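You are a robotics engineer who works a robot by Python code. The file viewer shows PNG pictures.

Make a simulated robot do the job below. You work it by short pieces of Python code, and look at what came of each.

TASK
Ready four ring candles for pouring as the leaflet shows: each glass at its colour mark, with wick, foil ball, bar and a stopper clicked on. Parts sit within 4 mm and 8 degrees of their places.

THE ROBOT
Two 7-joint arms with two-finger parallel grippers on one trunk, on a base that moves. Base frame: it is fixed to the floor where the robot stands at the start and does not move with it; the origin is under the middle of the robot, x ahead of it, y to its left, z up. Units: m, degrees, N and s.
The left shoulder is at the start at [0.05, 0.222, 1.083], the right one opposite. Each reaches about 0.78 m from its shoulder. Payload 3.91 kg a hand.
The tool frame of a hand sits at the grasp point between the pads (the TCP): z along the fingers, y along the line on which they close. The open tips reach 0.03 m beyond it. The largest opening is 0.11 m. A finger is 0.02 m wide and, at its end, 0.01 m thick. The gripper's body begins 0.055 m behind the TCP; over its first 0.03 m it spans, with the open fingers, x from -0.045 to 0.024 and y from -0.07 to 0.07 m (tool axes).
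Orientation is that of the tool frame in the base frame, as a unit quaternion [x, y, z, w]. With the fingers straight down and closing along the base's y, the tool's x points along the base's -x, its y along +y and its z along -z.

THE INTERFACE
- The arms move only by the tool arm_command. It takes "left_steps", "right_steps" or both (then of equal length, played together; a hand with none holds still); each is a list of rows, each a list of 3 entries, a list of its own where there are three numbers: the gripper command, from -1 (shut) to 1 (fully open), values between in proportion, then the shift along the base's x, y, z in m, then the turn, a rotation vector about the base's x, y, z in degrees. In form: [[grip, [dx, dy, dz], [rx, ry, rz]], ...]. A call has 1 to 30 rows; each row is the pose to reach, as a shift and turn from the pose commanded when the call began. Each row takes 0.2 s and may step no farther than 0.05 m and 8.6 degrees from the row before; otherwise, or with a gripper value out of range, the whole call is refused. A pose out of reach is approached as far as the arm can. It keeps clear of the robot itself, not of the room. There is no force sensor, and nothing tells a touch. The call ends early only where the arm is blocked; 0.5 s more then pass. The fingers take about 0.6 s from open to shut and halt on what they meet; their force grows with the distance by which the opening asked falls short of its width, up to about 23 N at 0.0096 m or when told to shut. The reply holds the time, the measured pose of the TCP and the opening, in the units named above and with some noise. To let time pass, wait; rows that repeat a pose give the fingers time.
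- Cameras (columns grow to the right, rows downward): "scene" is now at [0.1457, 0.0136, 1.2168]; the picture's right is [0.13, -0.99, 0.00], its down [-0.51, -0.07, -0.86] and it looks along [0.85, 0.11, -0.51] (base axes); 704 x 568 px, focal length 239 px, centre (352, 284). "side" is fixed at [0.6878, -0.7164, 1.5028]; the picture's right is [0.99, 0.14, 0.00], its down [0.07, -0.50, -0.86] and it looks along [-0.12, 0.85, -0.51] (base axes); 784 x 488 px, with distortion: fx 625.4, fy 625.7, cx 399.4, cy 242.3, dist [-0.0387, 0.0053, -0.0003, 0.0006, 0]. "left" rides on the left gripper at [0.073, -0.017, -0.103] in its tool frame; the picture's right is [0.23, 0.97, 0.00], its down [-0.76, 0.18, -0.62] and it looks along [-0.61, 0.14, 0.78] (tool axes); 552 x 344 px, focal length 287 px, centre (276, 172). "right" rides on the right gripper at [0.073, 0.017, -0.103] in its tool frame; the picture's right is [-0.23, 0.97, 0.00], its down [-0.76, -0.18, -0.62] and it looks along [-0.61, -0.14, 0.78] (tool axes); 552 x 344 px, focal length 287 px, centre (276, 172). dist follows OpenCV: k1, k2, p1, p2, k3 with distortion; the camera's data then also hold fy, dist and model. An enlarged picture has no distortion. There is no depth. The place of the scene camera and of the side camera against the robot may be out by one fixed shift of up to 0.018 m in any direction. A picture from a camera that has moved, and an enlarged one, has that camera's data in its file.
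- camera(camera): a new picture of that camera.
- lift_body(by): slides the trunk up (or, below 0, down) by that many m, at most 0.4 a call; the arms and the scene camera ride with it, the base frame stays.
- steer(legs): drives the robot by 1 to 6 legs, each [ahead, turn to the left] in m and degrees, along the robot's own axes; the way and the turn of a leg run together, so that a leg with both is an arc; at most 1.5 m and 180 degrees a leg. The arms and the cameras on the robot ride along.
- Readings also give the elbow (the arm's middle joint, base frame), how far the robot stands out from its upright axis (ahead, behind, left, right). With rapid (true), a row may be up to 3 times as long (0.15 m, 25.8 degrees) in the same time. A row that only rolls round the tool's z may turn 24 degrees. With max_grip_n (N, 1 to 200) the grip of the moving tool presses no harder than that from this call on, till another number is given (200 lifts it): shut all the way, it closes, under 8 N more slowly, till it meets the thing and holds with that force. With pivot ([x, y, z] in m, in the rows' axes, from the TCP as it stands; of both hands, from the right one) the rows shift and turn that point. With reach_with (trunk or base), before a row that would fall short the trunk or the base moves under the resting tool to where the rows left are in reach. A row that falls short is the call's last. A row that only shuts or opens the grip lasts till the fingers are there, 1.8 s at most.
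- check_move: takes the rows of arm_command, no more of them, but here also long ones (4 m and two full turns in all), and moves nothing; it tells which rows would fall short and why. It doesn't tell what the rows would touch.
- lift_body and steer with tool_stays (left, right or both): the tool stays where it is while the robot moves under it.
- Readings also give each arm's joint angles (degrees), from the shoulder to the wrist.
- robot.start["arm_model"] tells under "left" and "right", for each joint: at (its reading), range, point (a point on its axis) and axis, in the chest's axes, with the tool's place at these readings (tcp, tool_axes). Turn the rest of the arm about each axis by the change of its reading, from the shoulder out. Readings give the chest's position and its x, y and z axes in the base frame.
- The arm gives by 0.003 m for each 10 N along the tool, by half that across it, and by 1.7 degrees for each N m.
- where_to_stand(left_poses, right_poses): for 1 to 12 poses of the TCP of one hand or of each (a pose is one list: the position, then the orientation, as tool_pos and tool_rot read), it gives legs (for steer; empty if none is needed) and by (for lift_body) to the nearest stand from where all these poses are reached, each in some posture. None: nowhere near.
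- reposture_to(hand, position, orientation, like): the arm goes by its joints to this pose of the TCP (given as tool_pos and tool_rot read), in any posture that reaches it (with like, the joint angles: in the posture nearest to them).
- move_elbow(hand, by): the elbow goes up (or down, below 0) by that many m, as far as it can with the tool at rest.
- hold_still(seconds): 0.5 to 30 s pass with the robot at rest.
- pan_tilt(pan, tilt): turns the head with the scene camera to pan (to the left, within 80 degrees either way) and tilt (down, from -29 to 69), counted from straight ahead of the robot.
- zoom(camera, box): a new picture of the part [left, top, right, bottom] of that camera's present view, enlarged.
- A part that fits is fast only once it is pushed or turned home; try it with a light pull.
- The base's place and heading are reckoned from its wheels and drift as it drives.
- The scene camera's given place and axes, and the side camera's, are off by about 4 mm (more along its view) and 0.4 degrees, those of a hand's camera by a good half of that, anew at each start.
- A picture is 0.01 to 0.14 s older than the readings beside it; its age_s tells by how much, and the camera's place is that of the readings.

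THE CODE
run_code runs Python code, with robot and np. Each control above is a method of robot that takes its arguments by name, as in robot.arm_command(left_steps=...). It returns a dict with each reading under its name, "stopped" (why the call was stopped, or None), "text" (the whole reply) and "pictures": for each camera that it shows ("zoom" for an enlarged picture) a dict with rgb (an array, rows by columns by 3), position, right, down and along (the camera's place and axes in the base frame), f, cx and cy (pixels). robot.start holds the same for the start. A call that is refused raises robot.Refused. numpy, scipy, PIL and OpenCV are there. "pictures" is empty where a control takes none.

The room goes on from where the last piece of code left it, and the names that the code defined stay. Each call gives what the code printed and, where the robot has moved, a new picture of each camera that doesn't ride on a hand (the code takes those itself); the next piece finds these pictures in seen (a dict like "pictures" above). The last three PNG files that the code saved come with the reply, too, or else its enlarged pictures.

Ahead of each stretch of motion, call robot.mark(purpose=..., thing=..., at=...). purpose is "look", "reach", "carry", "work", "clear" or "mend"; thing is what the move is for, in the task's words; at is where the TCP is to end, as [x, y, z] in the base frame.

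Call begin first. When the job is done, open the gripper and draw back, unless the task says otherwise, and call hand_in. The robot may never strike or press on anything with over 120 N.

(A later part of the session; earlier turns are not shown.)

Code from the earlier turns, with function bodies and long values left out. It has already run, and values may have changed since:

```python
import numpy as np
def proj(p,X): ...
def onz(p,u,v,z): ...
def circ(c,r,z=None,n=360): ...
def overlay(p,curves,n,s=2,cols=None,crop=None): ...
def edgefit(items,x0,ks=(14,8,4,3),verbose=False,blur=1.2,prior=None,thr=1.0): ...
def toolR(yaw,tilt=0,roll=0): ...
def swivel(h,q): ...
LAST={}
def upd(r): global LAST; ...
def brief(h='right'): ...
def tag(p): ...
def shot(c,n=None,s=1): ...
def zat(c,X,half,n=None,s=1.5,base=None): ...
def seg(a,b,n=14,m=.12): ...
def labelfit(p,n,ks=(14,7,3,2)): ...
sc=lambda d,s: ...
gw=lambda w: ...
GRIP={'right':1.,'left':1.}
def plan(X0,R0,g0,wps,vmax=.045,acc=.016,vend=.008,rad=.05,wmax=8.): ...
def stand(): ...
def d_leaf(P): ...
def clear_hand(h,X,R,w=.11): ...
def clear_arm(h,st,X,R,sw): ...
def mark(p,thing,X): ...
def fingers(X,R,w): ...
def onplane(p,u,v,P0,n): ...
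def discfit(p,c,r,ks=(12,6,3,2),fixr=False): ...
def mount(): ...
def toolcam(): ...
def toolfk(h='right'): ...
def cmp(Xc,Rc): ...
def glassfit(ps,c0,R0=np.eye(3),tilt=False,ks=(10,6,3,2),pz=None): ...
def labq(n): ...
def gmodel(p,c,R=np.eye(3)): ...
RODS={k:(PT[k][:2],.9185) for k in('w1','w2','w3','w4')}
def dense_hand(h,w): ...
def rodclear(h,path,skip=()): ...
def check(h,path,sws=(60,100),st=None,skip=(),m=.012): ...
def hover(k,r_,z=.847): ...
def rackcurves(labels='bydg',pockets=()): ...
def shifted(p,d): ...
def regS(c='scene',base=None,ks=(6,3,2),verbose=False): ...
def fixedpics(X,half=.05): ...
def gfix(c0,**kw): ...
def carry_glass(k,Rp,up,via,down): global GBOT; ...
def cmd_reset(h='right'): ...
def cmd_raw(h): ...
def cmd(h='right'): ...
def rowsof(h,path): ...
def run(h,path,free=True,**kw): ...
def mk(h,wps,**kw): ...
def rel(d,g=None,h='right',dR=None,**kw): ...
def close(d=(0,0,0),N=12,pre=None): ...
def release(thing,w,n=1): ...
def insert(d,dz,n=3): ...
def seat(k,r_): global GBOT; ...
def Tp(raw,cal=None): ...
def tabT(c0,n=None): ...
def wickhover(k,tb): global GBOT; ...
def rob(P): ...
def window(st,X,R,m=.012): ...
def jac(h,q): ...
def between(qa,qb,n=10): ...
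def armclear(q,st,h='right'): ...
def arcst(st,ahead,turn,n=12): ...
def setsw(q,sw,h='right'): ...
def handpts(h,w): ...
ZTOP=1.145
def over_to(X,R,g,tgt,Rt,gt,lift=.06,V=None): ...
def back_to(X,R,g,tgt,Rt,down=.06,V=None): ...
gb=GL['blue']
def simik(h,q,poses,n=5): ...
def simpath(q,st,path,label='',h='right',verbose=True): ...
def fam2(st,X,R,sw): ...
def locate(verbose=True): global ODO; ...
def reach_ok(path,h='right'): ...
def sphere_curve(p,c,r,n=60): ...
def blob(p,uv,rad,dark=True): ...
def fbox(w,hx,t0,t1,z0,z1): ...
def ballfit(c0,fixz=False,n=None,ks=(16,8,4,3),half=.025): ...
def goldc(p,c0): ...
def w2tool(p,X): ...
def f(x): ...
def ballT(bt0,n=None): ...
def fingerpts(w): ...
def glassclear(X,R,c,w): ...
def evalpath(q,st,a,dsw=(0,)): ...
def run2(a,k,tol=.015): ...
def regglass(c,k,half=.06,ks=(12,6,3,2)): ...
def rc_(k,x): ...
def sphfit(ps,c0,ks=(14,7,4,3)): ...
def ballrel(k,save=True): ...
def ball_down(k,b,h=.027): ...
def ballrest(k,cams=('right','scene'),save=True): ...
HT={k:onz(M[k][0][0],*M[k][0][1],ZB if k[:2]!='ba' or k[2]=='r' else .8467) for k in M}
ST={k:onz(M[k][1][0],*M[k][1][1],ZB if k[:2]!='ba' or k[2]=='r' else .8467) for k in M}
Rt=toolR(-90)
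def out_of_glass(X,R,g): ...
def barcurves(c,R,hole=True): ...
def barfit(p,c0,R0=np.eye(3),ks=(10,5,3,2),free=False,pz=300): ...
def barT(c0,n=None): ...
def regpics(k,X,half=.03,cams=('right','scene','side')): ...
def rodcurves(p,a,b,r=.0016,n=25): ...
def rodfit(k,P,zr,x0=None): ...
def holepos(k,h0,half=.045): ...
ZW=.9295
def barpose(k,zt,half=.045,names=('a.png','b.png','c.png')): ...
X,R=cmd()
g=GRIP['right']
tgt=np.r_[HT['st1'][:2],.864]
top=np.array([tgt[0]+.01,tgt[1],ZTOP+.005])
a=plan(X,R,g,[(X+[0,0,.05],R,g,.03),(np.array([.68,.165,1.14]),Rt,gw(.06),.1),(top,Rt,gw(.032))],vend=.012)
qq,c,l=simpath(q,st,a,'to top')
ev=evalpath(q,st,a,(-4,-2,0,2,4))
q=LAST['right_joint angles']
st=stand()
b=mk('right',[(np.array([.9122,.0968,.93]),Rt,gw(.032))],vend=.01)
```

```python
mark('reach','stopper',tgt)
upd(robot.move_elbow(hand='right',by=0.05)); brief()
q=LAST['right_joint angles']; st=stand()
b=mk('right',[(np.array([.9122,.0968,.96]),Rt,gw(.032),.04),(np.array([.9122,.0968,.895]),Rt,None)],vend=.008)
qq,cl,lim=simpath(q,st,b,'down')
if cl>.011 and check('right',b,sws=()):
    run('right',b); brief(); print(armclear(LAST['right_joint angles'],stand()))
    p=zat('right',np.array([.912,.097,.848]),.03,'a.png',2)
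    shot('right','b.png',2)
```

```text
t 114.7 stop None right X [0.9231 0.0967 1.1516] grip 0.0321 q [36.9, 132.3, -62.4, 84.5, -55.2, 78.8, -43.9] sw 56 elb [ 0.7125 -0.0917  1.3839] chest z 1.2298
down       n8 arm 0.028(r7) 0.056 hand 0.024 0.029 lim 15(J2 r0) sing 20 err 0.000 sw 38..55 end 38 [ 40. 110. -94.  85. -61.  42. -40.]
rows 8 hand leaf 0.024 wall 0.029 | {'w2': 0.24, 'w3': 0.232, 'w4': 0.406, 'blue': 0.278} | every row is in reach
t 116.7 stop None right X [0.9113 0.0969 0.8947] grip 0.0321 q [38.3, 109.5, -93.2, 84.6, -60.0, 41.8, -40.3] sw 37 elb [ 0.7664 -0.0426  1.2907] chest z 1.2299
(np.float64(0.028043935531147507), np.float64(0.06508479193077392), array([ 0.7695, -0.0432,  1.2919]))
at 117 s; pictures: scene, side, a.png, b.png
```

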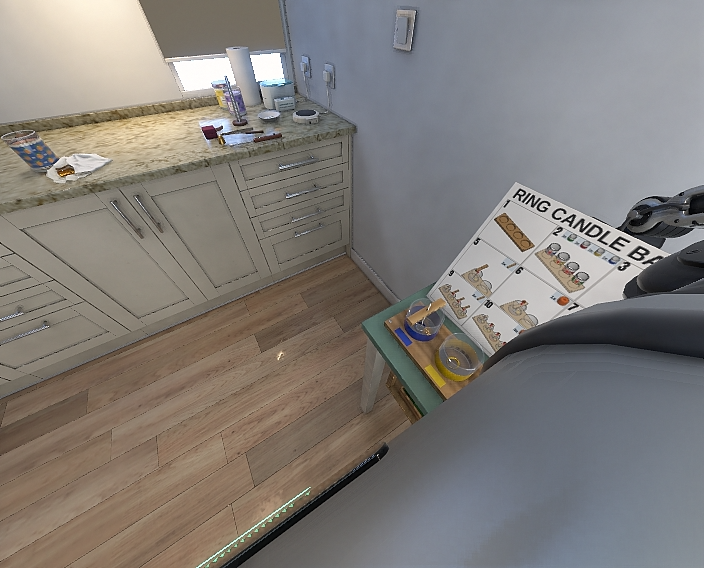

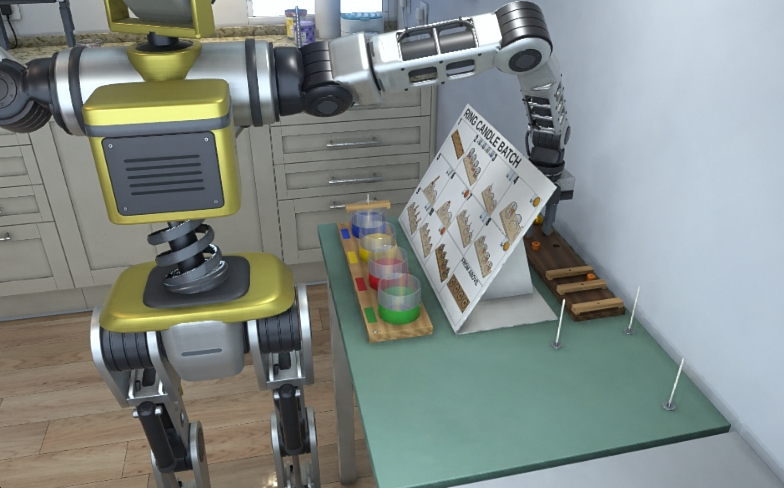

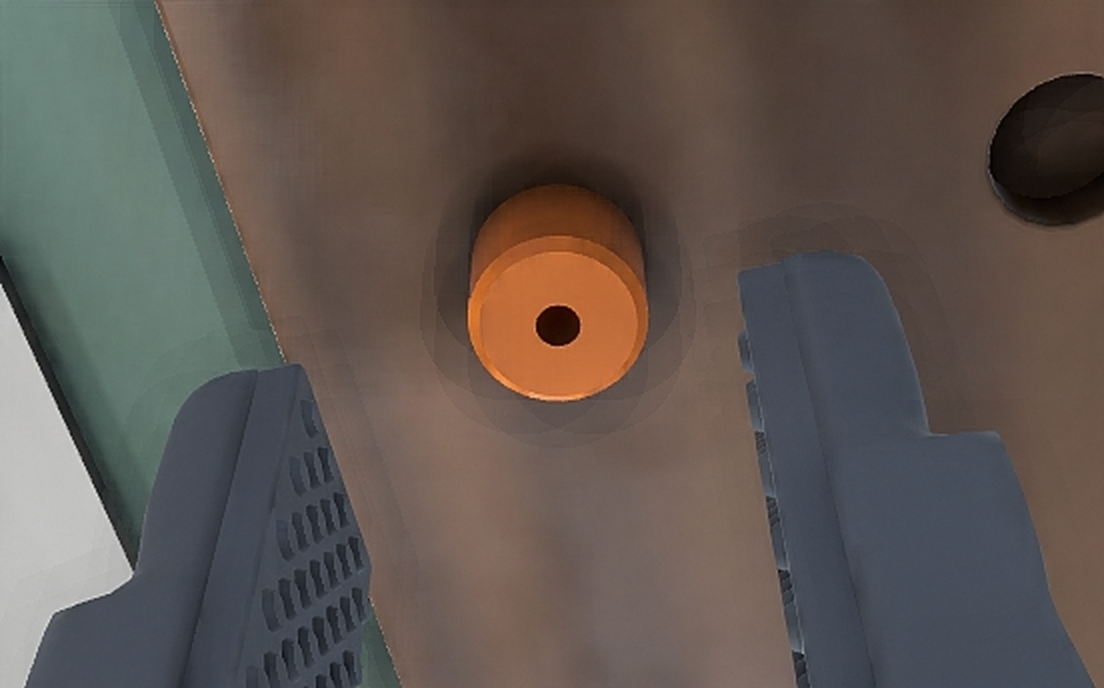

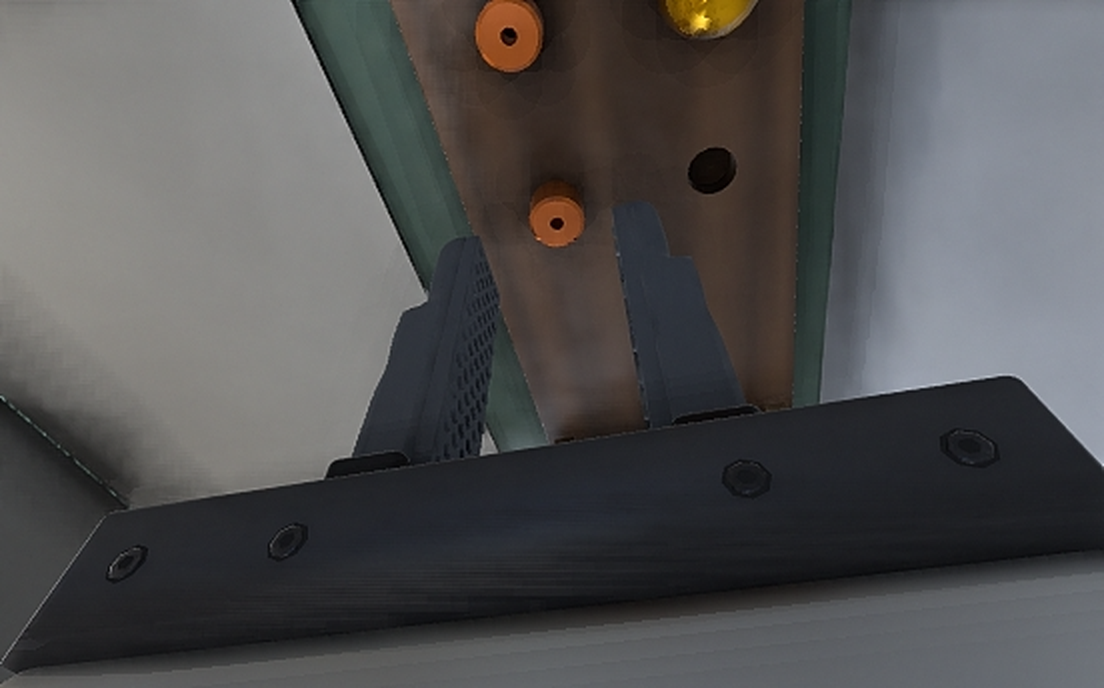

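```python
print(HT.keys() if 'HT' in globals() else None); print({k:v for k,v in HT.items() if k.startswith('st')}); print({k:v for k,v in ST.items() if k.startswith('st')})
p=zat('right',np.array([.912,.097,.845]),.02)
def stcurves(p,c,R=.008,H=.012,ch=.001,Rm=np.eye(3),bot=True):
    o={'position':(p['position']-c)@Rm}; z=np.zeros(3)
    L=[circ(z,.0018,0,24),circ(z,R-ch,0,50)]
    a0=np.arctan2(o['position'][1],o['position'][0])
    an=a0+np.radians(np.linspace(60,300,40)); L.append(np.c_[R*np.cos(an),R*np.sin(an),np.full(40,-ch)])
    if bot:
        an=a0+np.radians(np.linspace(-70,70,24)); L.append(np.c_[R*np.cos(an),R*np.sin(an),np.full(24,-H+ch)])
    return [C@Rm.T+c for C in L]
u,ar=blob(p,proj(p,[.912,.097,.848])[0],60); c0=onz(p,*u,.848); print(c0,ar)
x,e=edgefit([(p,lambda x:stcurves(p,np.r_[x[:2],.848],x[2],x[3],x[4]))],[c0[0],c0[1],.008,.012,.001],ks=(10,5,3,2))
print(x,e); overlay(p,stcurves(p,np.r_[x[:2],.848],x[2],x[3],x[4]),'a.png',2)
print('in tool',w2tool(p,np.r_[x[:2],.848]), toolcam()[0], cmd()[0])
ps=zat('side',np.r_[x[:2],.848],.03); overlay(ps,stcurves(ps,np.r_[x[:2],.848],x[2],x[3],x[4]),'b.png',1.5)
```

```text
dict_keys(['bar1', 'bar2', 'bar3', 'bar4', 'stx', 'st1', 'ball1', 'ball2', 'ball3'])
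{'stx': array([ 0.9646, -0.0383,  0.848 ]), 'st1': array([0.9122, 0.0968, 0.848 ])}
{'stx': array([ 0.963 , -0.0391,  0.848 ]), 'st1': array([0.91  , 0.0965, 0.848 ])}
[0.9129 0.0986 0.848 ] 794
[0.9129 0.0986 0.0079 0.0126 0.001 ] 0.24973839415709542
in tool [-0.0011  0.0011  0.0447] [0.9125 0.0992 0.8936] [0.9122 0.0968 0.895 ]
at 117 s; pictures: a.png, b.png
```

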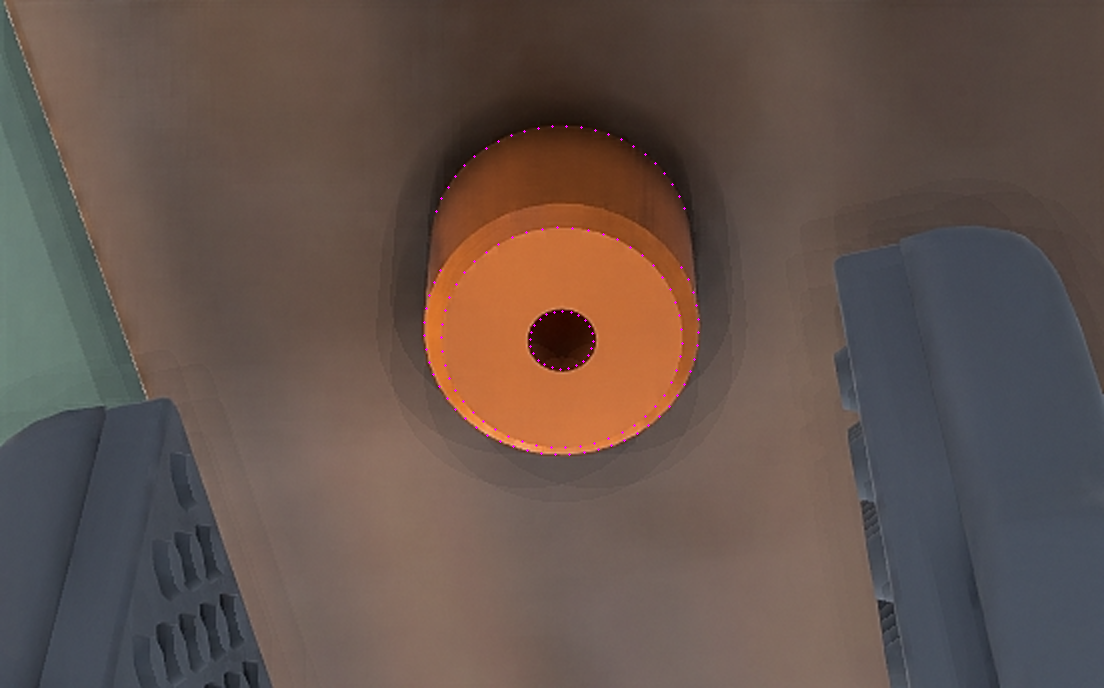

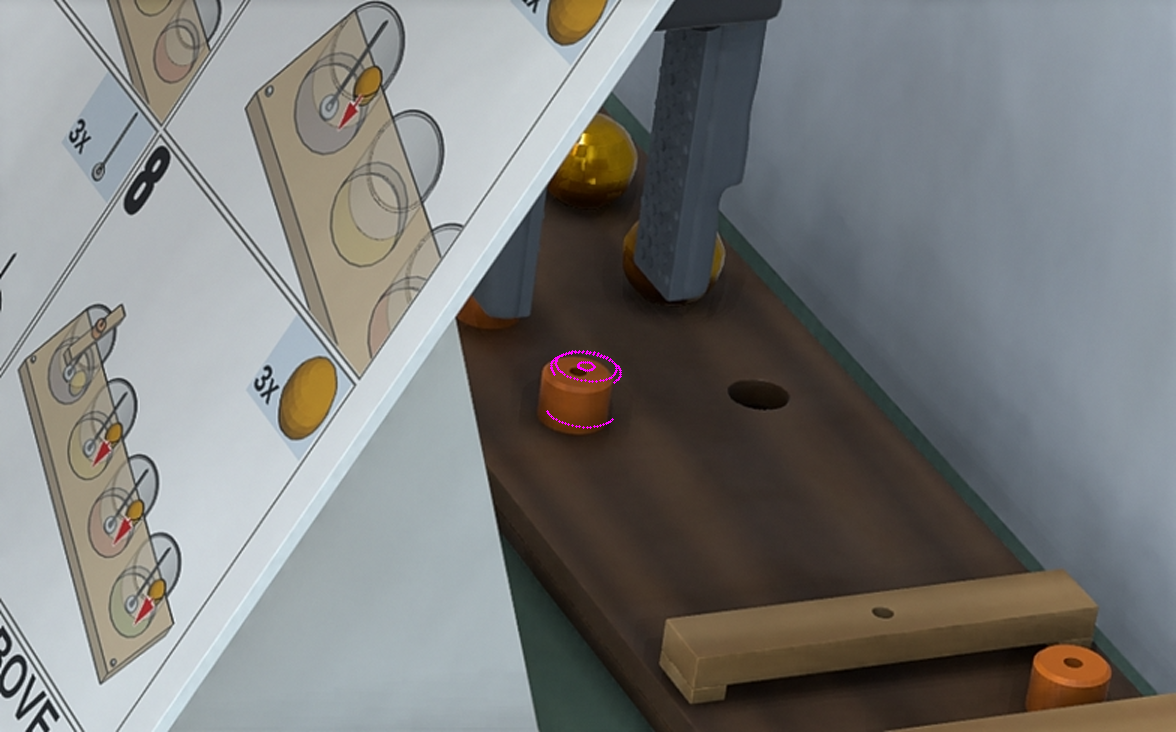

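```python
def stcurves(p,c,R=.008,H=.012,ch=.001,Rm=np.eye(3),bot=True,rh=.002):
    o={'position':(p['position']-c)@Rm}; z=np.zeros(3)
    L=[circ(z,rh,0,24),circ(z,R-ch,0,50)]
    a0=np.arctan2(o['position'][1],o['position'][0])
    an=a0+np.radians(np.linspace(60,300,40)); L.append(np.c_[R*np.cos(an),R*np.sin(an),np.full(40,-ch)])
    if bot:
        an=a0+np.radians(np.linspace(-70,70,24)); L.append(np.c_[R*np.cos(an),R*np.sin(an),np.full(24,-H+ch)])
    return [C@Rm.T+c for C in L]
np.set_printoptions(precision=5,suppress=True)
for i in range(2):
    p=zat('right',np.array([.912,.097,.845]),.015)
    x,e=edgefit([(p,lambda x:stcurves(p,x[:3],.008,x[3],x[4],rh=x[5]))],[c0[0],c0[1],.848,.012,.001,.002],ks=(10,5,3,2))
    print(x,e,w2tool(p,x[:3]),toolcam()[0])
np.set_printoptions(precision=4,suppress=True)
# fingertip height against the stopper in the side picture
xs,e=edgefit([(ps,lambda x:stcurves(ps,np.r_[x[:2],.848]))],[.91,.0965],ks=(10,5,3,2)); print(xs,e)
dS=np.r_[xs,.848]-np.r_[.9129,.0986,.848]
X,R=toolcam(); w=.032
tips=[np.array([[sx*.01,sy*(w/2+t),.0255] for sx,t in((-1,0),(1,0),(1,.0105),(-1,.0105))])@R.T+X+dS for sy in(-1,1)]
overlay(ps,stcurves(ps,np.r_[xs,.848])+[np.concatenate([seg(t[i],t[(i+1)%4],8,0) for i in range(4)]) for t in tips],'b.png',1.5)
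```

```text
[0.9126  0.09712 0.84507 0.01295 0.001   0.00198] 0.20081541584287946 [-0.00259  0.00077  0.04758] [0.91247 0.09919 0.89363]
[0.9126  0.09713 0.84509 0.01295 0.001   0.00198] 0.21760673823236165 [-0.00258  0.00077  0.04757] [0.91247 0.09919 0.89363]
[0.91   0.0966] 0.30951527462430967
at 117 s; pictures: b.png
```

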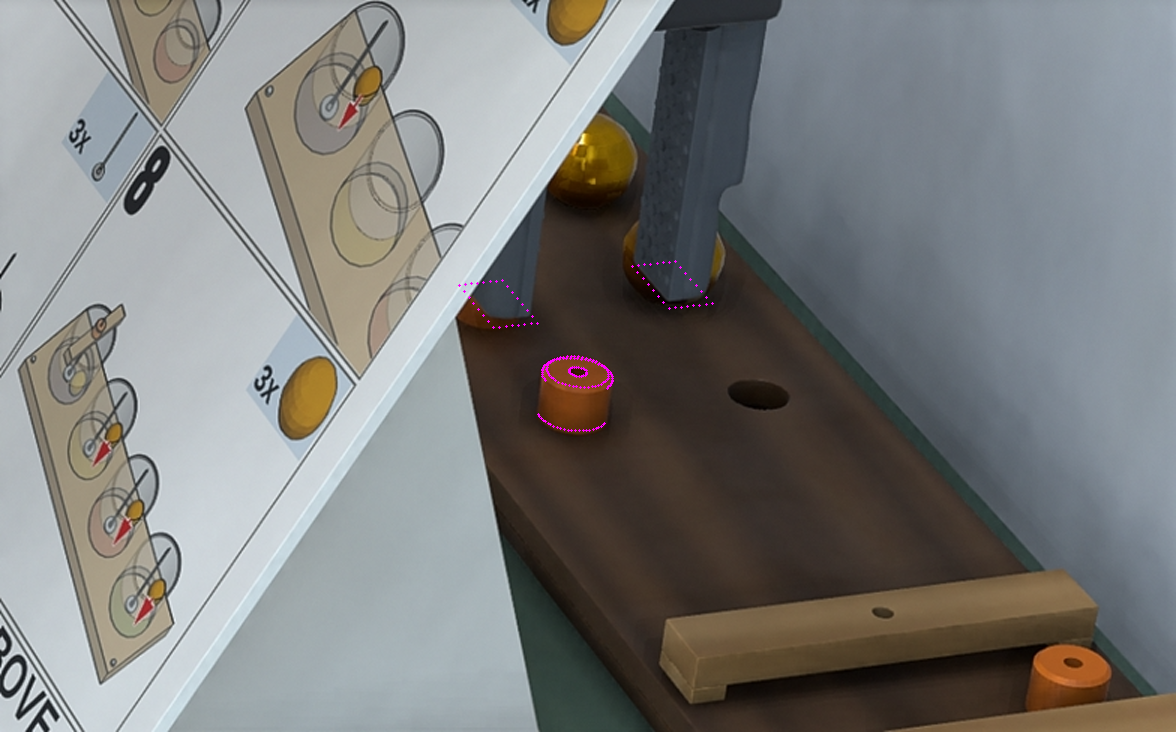

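```python
SH=.013
def stfit(c0,n=None,half=.016,find=True):
    p=zat('right',c0,half)
    if find:
        u,ar=blob(p,proj(p,c0)[0],.0055*p['f']/np.linalg.norm(c0-p['position'])); c0=onz(p,*u,c0[2])
    x,e=edgefit([(p,lambda x:stcurves(p,x,.008,SH))],c0,ks=(12,6,3,2))
    if n: overlay(p,stcurves(p,x,.008,SH),n,2)
    return x,w2tool(p,x),e
X,R=cmd(); t_=w2tool(p,x[:3]); d=R@(t_-np.array([0,0,.0155])); print(d)
b=mk('right',[(X+[d[0],d[1],-.012],R,None,.006),(X+d,R,gw(.028))],vmax=.02,acc=.008,vend=.004)
qq,cl,lim=simpath(LAST['right_joint angles'],stand(),b,'down')
if cl>.011 and reach_ok(b):
    run('right',b); brief()
    Xm,Rm=toolcam(); print(stfit(Xm+Rm@[0,0,.0155],'a.png'))
    zat('side',np.array([.91,.097,.85]),.03,'b.png')
```

```text
[ 0.0008 -0.0026 -0.0321]
down       n4 arm 0.014(r3) 0.064 hand 0.044 0.037 lim 38(J2 r0) sing 15 err 0.000 sw 34..37 end 34 [ 39. 105. -98.  81. -57.  38. -43.]
t 118.2 stop None right X [0.9122 0.0947 0.8628] grip 0.0279 q [38.3, 105.0, -97.4, 81.0, -57.3, 37.8, -42.6] sw 34 elb [ 0.7738 -0.0299  1.2726] chest z 1.2298
(array([0.9129, 0.0966, 0.845 ]), array([ 0.0004, -0.0003,  0.0162]), np.float64(0.230178545056822))
at 118 s; pictures: scene, side, a.png, b.png
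```

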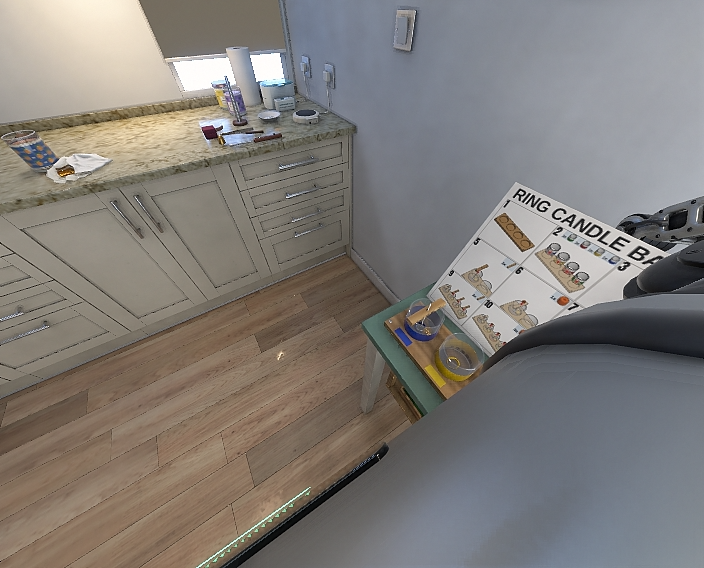

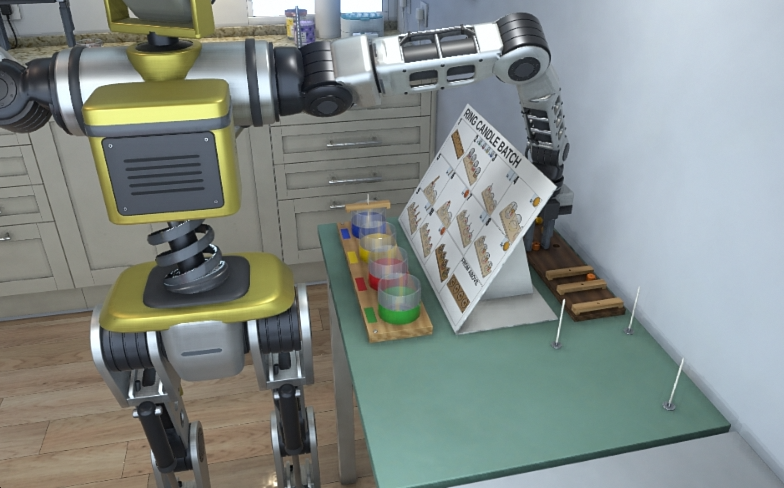

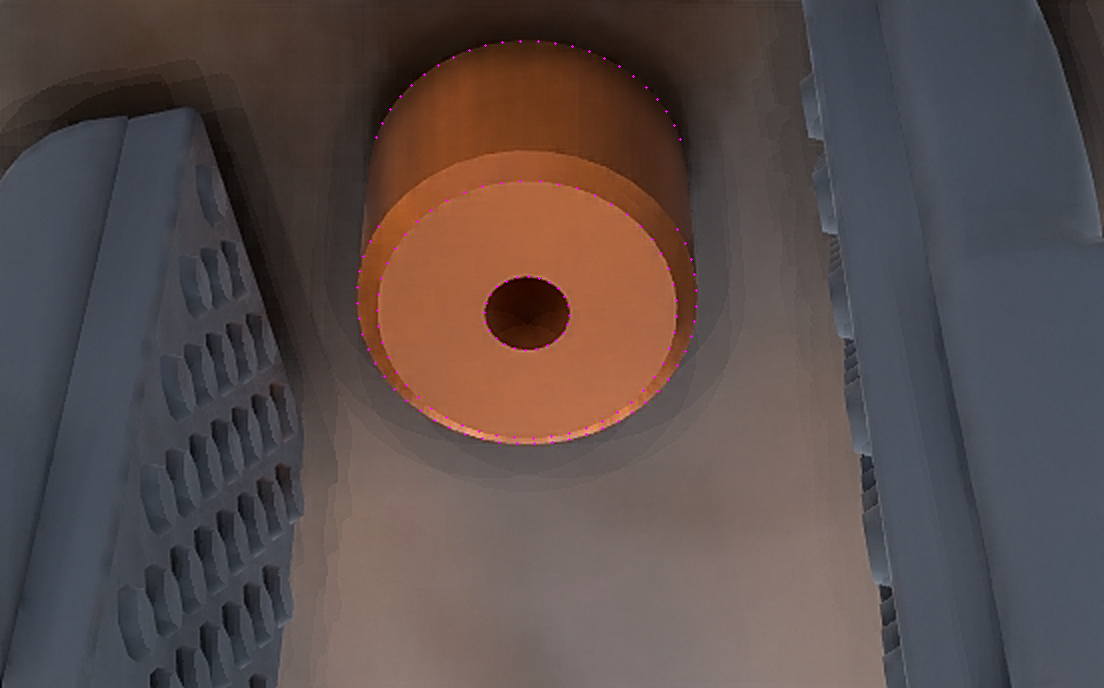

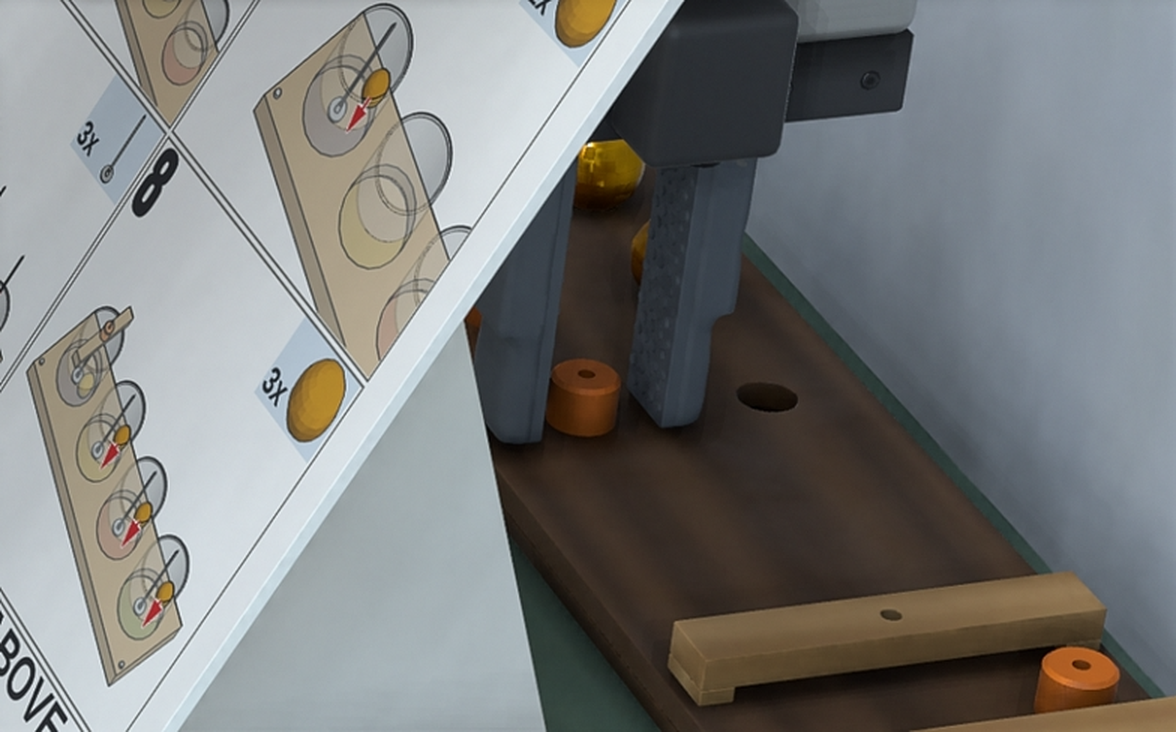

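```python
close((0,0,0),N=23); brief()
Xm,Rm=toolcam(); _,stt,e=stfit(Xm+Rm@[0,0,.0162],'a.png'); print(stt,e)
X,R=cmd(); q=LAST['right_joint angles']; st=stand()
hov=np.r_[gb[:2],ZW+.012+SH]-Rt@stt; print(hov)
for V in ([.66,.17,1.15],[.68,.17,1.15],[.66,.20,1.15],[.66,.14,1.15],[.64,.17,1.13]):
    a=back_to(X,R,-1.,hov,Rt,down=.05,V=np.array(V)); print(V); simpath(q,st,a,'back'); print(np.round(evalpath(q,st,a,(-3,0,3)),3).tolist())
```

```text
t 118.8 stop None right X [0.9122 0.0947 0.8628] grip 0.0149 q [38.3, 105.0, -97.4, 81.0, -57.3, 37.8, -42.6] sw 34 elb [ 0.7738 -0.0299  1.2726] chest z 1.2298
[0.0004 0.     0.016 ] 0.20013952967349558
[0.585  0.2295 0.9705]
[0.66, 0.17, 1.15]
back       n19 arm 0.021(r0) 0.064 hand 0.024 0.037 lim 0(J2 r18) sing 18 err 0.000 sw 21..53 end 21 [-31. 147. -13. 138. -85.  20.  53.]
[[0.022, 17.57, 0.044, 0.0, 20.882, -30.961, 146.669], [0.021, 17.693, 0.044, 0.0, 20.882, -30.961, 146.669], [0.02, 17.982, 3.176, 0.0, 41.714, -26.184, 127.841]]
[0.68, 0.17, 1.15]
back       n19 arm 0.021(r0) 0.064 hand 0.024 0.037 lim 0(J2 r17) sing 18 err 0.000 sw 21..53 end 21 [-31. 147. -13. 138. -85.  20.  53.]
[[0.022, 17.539, 0.0, 0.0, 20.512, -31.053, 147.0], [0.021, 17.663, 0.0, 0.0, 20.512, -31.053, 147.0], [0.02, 17.952, 3.822, 0.0, 44.679, -25.562, 125.14]]
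[0.66, 0.2, 1.15]
back       n19 arm 0.021(r0) 0.064 hand 0.024 0.037 lim 0(J2 r17) sing 18 err 0.000 sw 21..53 end 21 [-31. 147. -13. 138. -85.  20.  53.]
[[0.022, 17.578, 0.0, 0.0, 20.512, -31.053, 147.0], [0.021, 17.7, 0.0, 0.0, 20.512, -31.053, 147.0], [0.02, 17.989, 4.17, 0.0, 42.153, -26.091, 127.441]]
[0.66, 0.14, 1.15]
back       n19 arm 0.021(r0) 0.064 hand 0.023 0.037 lim 0(J2 r10) sing 18 err 0.000 sw 36..56 end 40 [-27. 129.  -9. 138. -92.  38.  54.]
[[0.022, 17.588, 0.031, 0.0, 40.194, -26.507, 129.224], [0.021, 17.71, 0.078, 0.0, 40.194, -26.507, 129.224], [0.02, 17.999, 0.382, 0.0, 41.211, -26.29, 128.299]]
[0.64, 0.17, 1.13]
back       n19 arm 0.021(r0) 0.064 hand 0.024 0.037 lim 0(J2 r11) sing 18 err 0.000 sw 22..53 end 22 [-31. 146. -13. 138. -85.  21.  54.]
[[0.022, 17.547, 0.051, 0.0, 22.06, -30.668, 145.613], [0.021, 17.67, 0.051, 0.0, 22.06, -30.668, 145.613], [0.02, 17.96, 2.119, 0.0, 43.856, -25.734, 125.89]]
at 119 s; pictures: scene, side, a.png
```

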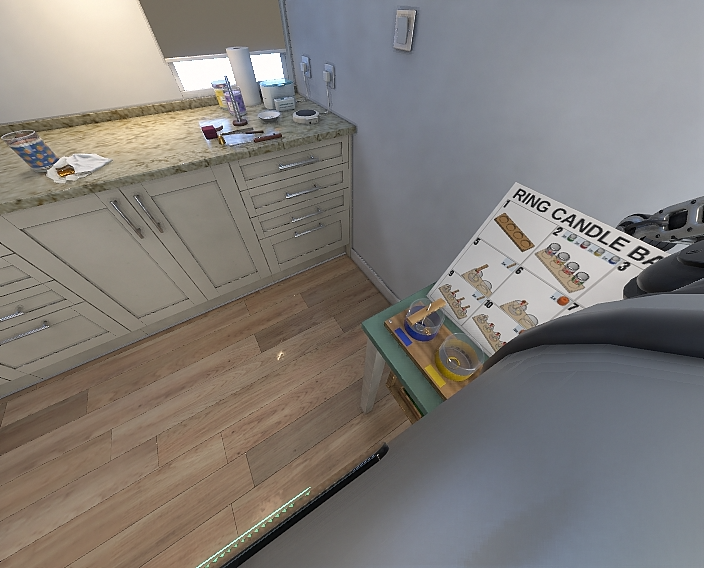

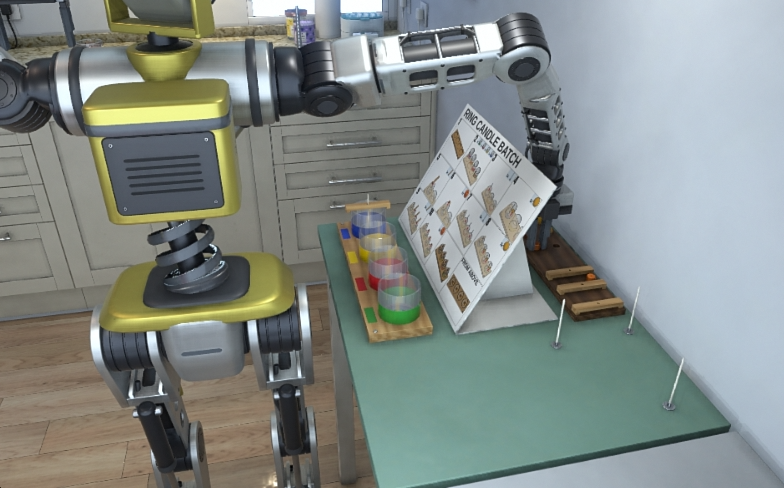

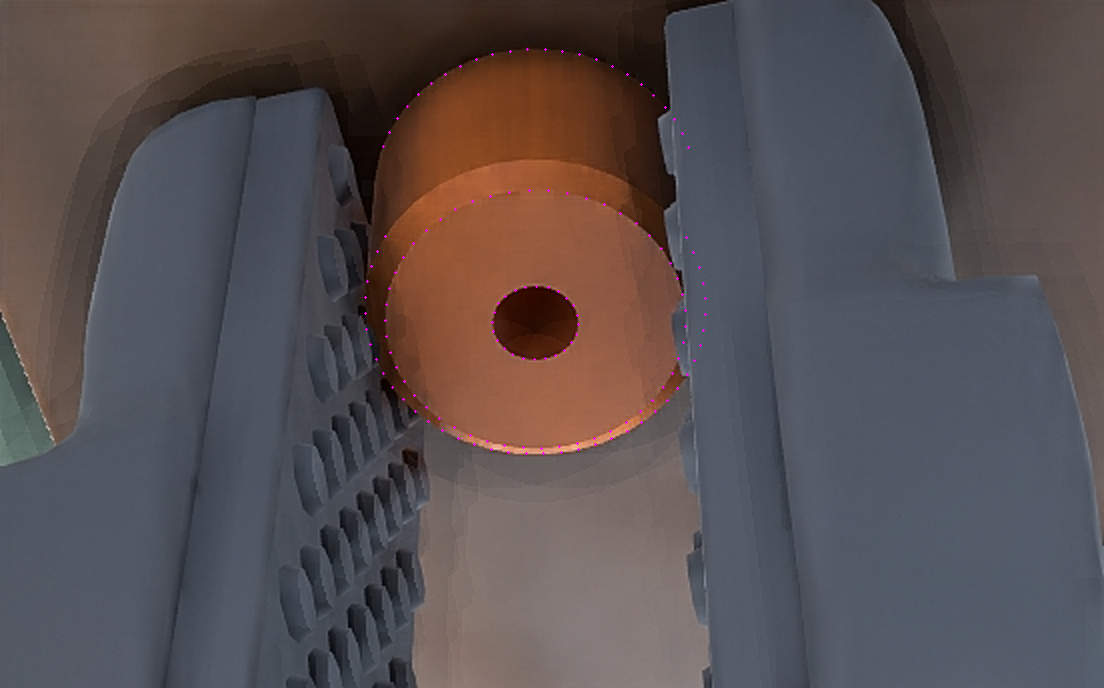

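```python
res=[]
for ut in (.912,.89):
  for vt in (.095,.16,.22):
    for V in ([.70,.23,1.14],[.68,.26,1.12],[.66,.23,1.12],[.72,.30,1.14],[.66,.30,1.10]):
        a=plan(X,R,-1.,[(X+[0,0,.12],R,None,.05),(np.array([ut,vt,1.145]),R,None,.06),(np.array(V),None,None,.1),(hov+[0,0,.03],Rt,None,.03),(hov,Rt,None)],vend=.005)
        hc=np.array([clear_hand('right',X_,R_,.016) for X_,R_,g in a]).min()
        if hc<.015: continue
        ev=evalpath(q,st,a,(-3,0,3)); res.append((ev[:,2].min(),ut,vt,V,hc,ev[:,0].min(),ev[:,1].min(),ev[:,4].round(),len(a)))
for r in sorted(res,key=lambda r:-r[0])[:10]: print(r)
```

```text
(np.float64(5.50858965616365), 0.89, 0.22, [0.66, 0.3, 1.1], np.float64(0.01709807472752827), np.float64(0.01988445884361019), np.float64(0.6699592545066224), array([31., 55., 84.]), 19)
(np.float64(5.496632713650683), 0.912, 0.22, [0.72, 0.3, 1.14], np.float64(0.023739622122326897), np.float64(0.020187765291706586), np.float64(0.47485048604808355), array([34., 59., 83.]), 19)
(np.float64(5.437780370274169), 0.89, 0.22, [0.72, 0.3, 1.14], np.float64(0.017175775677315982), np.float64(0.019962696678317154), np.float64(0.5614552823407024), array([31., 56., 84.]), 19)
(np.float64(5.266440046280053), 0.89, 0.22, [0.68, 0.26, 1.12], np.float64(0.015374919666321374), np.float64(0.02029796099630886), np.float64(0.4723938265568677), array([31., 57., 83.]), 18)
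(np.float64(5.211926061864887), 0.912, 0.22, [0.68, 0.26, 1.12], np.float64(0.01821619342090762), np.float64(0.01992604440427971), np.float64(0.4195530048300782), array([34., 60., 83.]), 19)
(np.float64(5.029131780158195), 0.89, 0.22, [0.7, 0.23, 1.14], np.float64(0.01677083979424822), np.float64(0.020292937356804333), np.float64(0.44208260959956647), array([31., 58., 83.]), 18)
(np.float64(5.013642142341155), 0.912, 0.22, [0.7, 0.23, 1.14], np.float64(0.02368958643385171), np.float64(0.019923307285664174), np.float64(0.39937648266413817), array([34., 61., 83.]), 19)
(np.float64(4.945935453137309), 0.89, 0.22, [0.66, 0.23, 1.12], np.float64(0.016773529044030417), np.float64(0.020298188356511843), np.float64(0.4746361354898454), array([30., 56., 83.]), 18)
(np.float64(4.944530092134954), 0.912, 0.22, [0.66, 0.23, 1.12], np.float64(0.020774689781864072), np.float64(0.019929636251804425), np.float64(0.4219079138600961), array([33., 59., 83.]), 19)
(np.float64(0.0), 0.912, 0.095, [0.7, 0.23, 1.14], np.float64(0.023733378048687394), np.float64(0.019859635846255788), np.float64(17.486416022153236), array([21., 28., 53.]), 19)
at 119 s; pictures: none, as the robot has not moved
```

```python
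hov=np.r_[gb[:2],ZW+.010+SH]-Rt@stt
a=plan(X,R,-1.,[(X+[0,0,.12],R,None,.05),(np.array([.912,.22,1.145]),R,None,.06),(np.array([.70,.23,1.14]),None,None,.1),(hov+[0,0,.04],Rt,None,.03),(hov,Rt,None)],vend=.005)
ev=evalpath(q,st,a,(-8,-5,-2,0,2,5,8)); print(np.round(ev,3))
if check('right',a,sws=(),skip=('blue',)) and ev[:,0].min()>.015:
    mark('carry','stopper',hov+[0,0,-.033])
    run('right',a); brief(); print(armclear(LAST['right_joint angles'],stand()))
    shot('right','a.png',2)
```

```text
[[  0.024  17.704   0.      0.     20.327 -31.629 147.   ]
 [  0.023  17.54    0.      0.     20.327 -31.629 147.   ]
 [  0.022  17.549   4.842   0.     42.318 -26.656 127.122]
 [  0.021  17.65    4.84    0.     59.781 -23.347 111.154]
 [  0.02    0.931   4.839   0.     83.92   -2.161  88.918]
 [  0.019   0.366   4.844   0.     83.175  21.726  89.535]
 [  0.018   0.29    4.847   0.     83.041  34.004  89.62 ]]
rows 19 hand leaf 0.024 wall 0.037 | {'w2': 0.236, 'w3': 0.228, 'w4': 0.403} | every row is in reach
t 123.2 stop None right X [0.5857 0.2295 0.9678] grip 0.0149 q [-24.0, 100.6, 0.5, 137.6, -101.6, 66.8, 51.0] sw 71 elb [0.7756 0.0485 1.2762] chest z 1.2329
(np.float64(0.11792558299711126), np.float64(0.17460833864561304), array([0.7774, 0.0475, 1.2744]))
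at 123 s; pictures: scene, side, a.png
```

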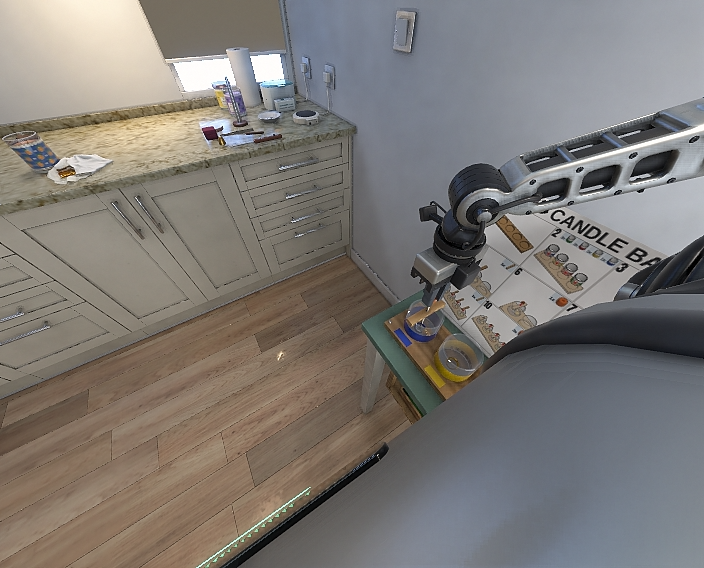

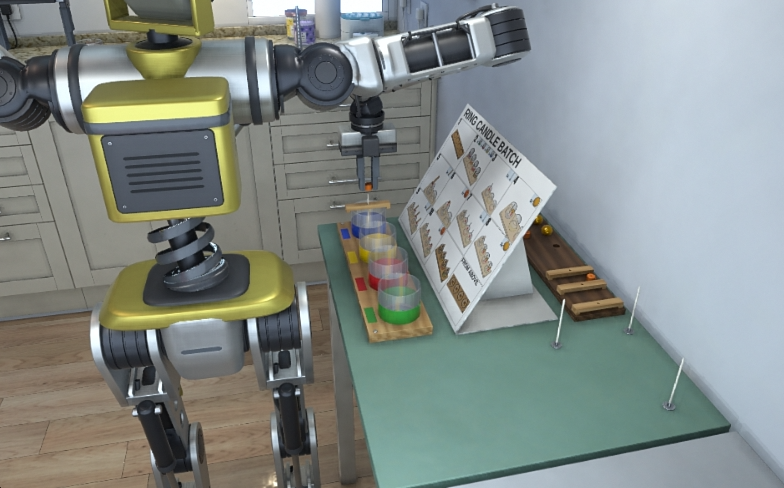

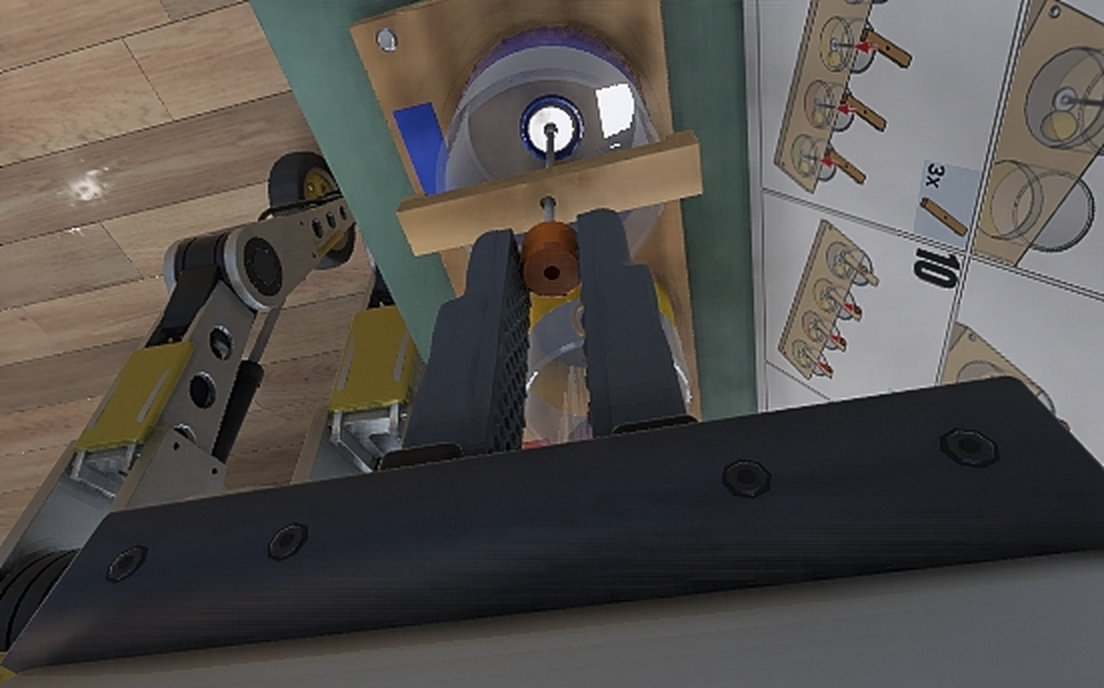

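```python
P=regpics('blue',np.r_[gb[:2],.932],.025)
print({k:v*1000 for k,v in P.items() if k.endswith('_x')})
Xm,Rm=toolcam(); _,stt,e=stfit(Xm+Rm@stt); print(stt,e)
def tool2w(ph,t):
    q=Tp(ph['raw']); return ph['position']+sum(((t-q['position'])@q[a])*ph[a] for a in('right','down','along'))
sh=tool2w(P['right'],stt); print('stopper by hand',(sh-gb)*1000)
for c,n,s in(('right','a.png',2),('scene','b.png',1.5),('side','c.png',1.5)):
    overlay(P[c],stcurves(P[c],sh,.008,SH)+[circ(np.r_[gb[:2],ZW],.0016,None,10),circ(np.r_[gb[:2]+[-.0009,.0007],.9065],.0021,None,10)],n,s)
```

```text
{'right_x': array([-1.4403,  0.0556, -0.1089]), 'scene_x': array([0.3973, 0.3918, 0.1587]), 'side_x': array([-0., -0.,  0.])}
[0.0004 0.0001 0.0159] 0.23754491074692588
stopper by hand [  0.8652   2.3523 120.2387]
at 123 s; pictures: a.png, b.png, c.png
```

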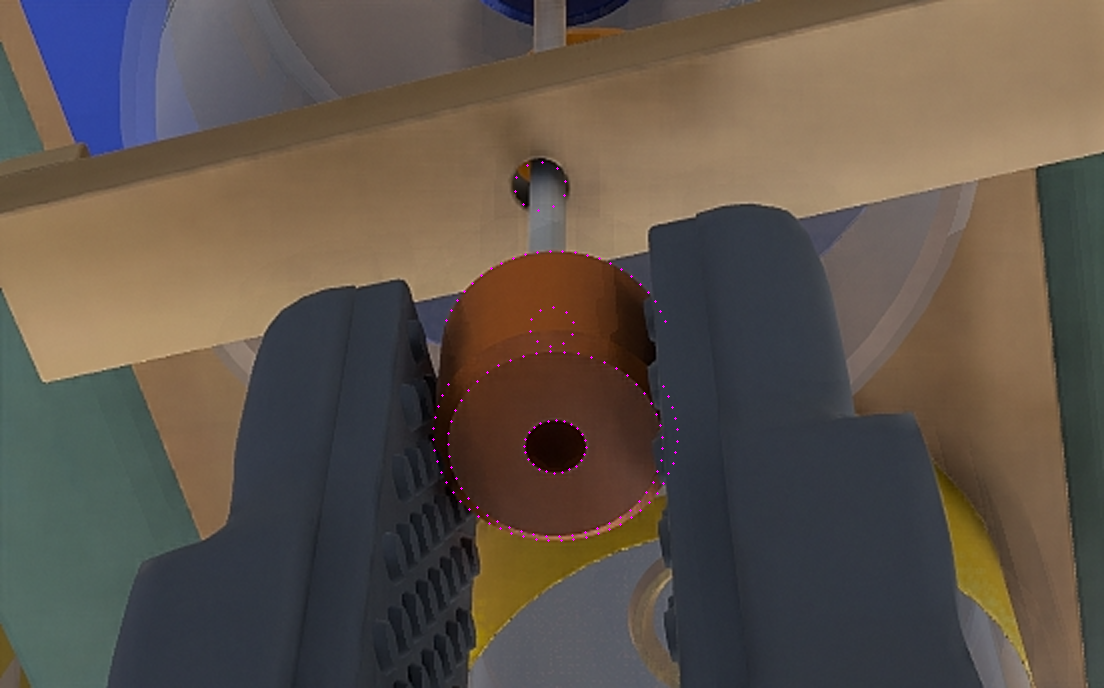

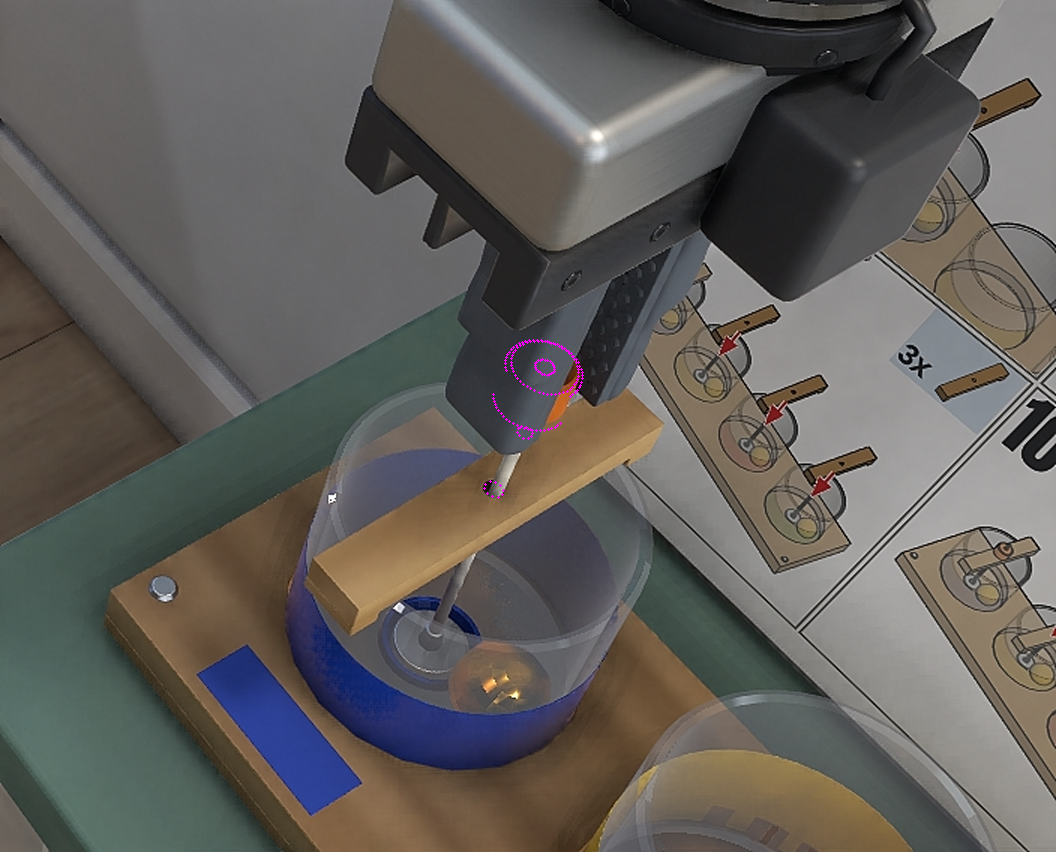

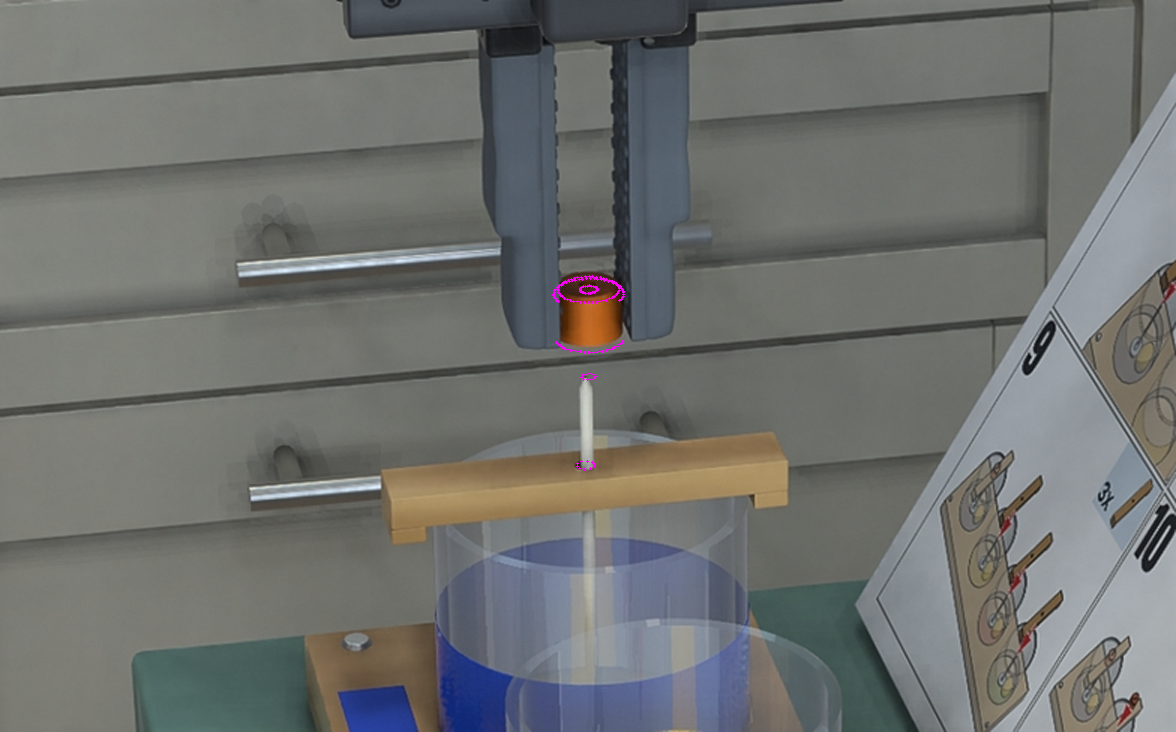

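```python
def stsil(p,c):
    o=p['position']-c; a0=np.arctan2(o[1],o[0]); L=[circ(c,.002,None,16)]
    an=a0+np.radians(np.linspace(-45,45,16)); L.append(np.c_[c[0]+.008*np.cos(an),c[1]+.008*np.sin(an),np.full(16,c[2]-SH+.001)])
    an=a0+np.radians(np.linspace(135,225,16)); L.append(np.c_[c[0]+.0072*np.cos(an),c[1]+.0072*np.sin(an),np.full(16,c[2])])
    return L
ps=zat('side',sh,.012)
xs,e=edgefit([(P['right'],lambda x:stcurves(P['right'],x,.008,SH)[:2]),(ps,lambda x:stsil(ps,x))],sh+[0,0,.001],ks=(10,6,3,2)); print('stopper',(xs-gb)*1000,e)
overlay(ps,stsil(ps,xs),'c.png',1.5)
xr,e,pt=rodfit('blue',P,{'right':(.907,.915),'scene':(.908,.918),'side':(.908,.926)}); print(xr*1000,e,(pt(xr,ZW)-gb)*1000)
Xc,Rc=cmd(); print('tool axis',Rm[:,2],Rc[:,2])
```

```text
stopper [  1.0292   2.9476 121.2161] 0.3894903502032348
[ 1.771   0.7784 -0.7806  0.3588] 0.4713529464523306 [-0.7806  0.3588 99.4001]
tool axis [ 0.      0.0022 -1.    ] [-0.0002  0.0001 -1.    ]
at 123 s; pictures: c.png
```

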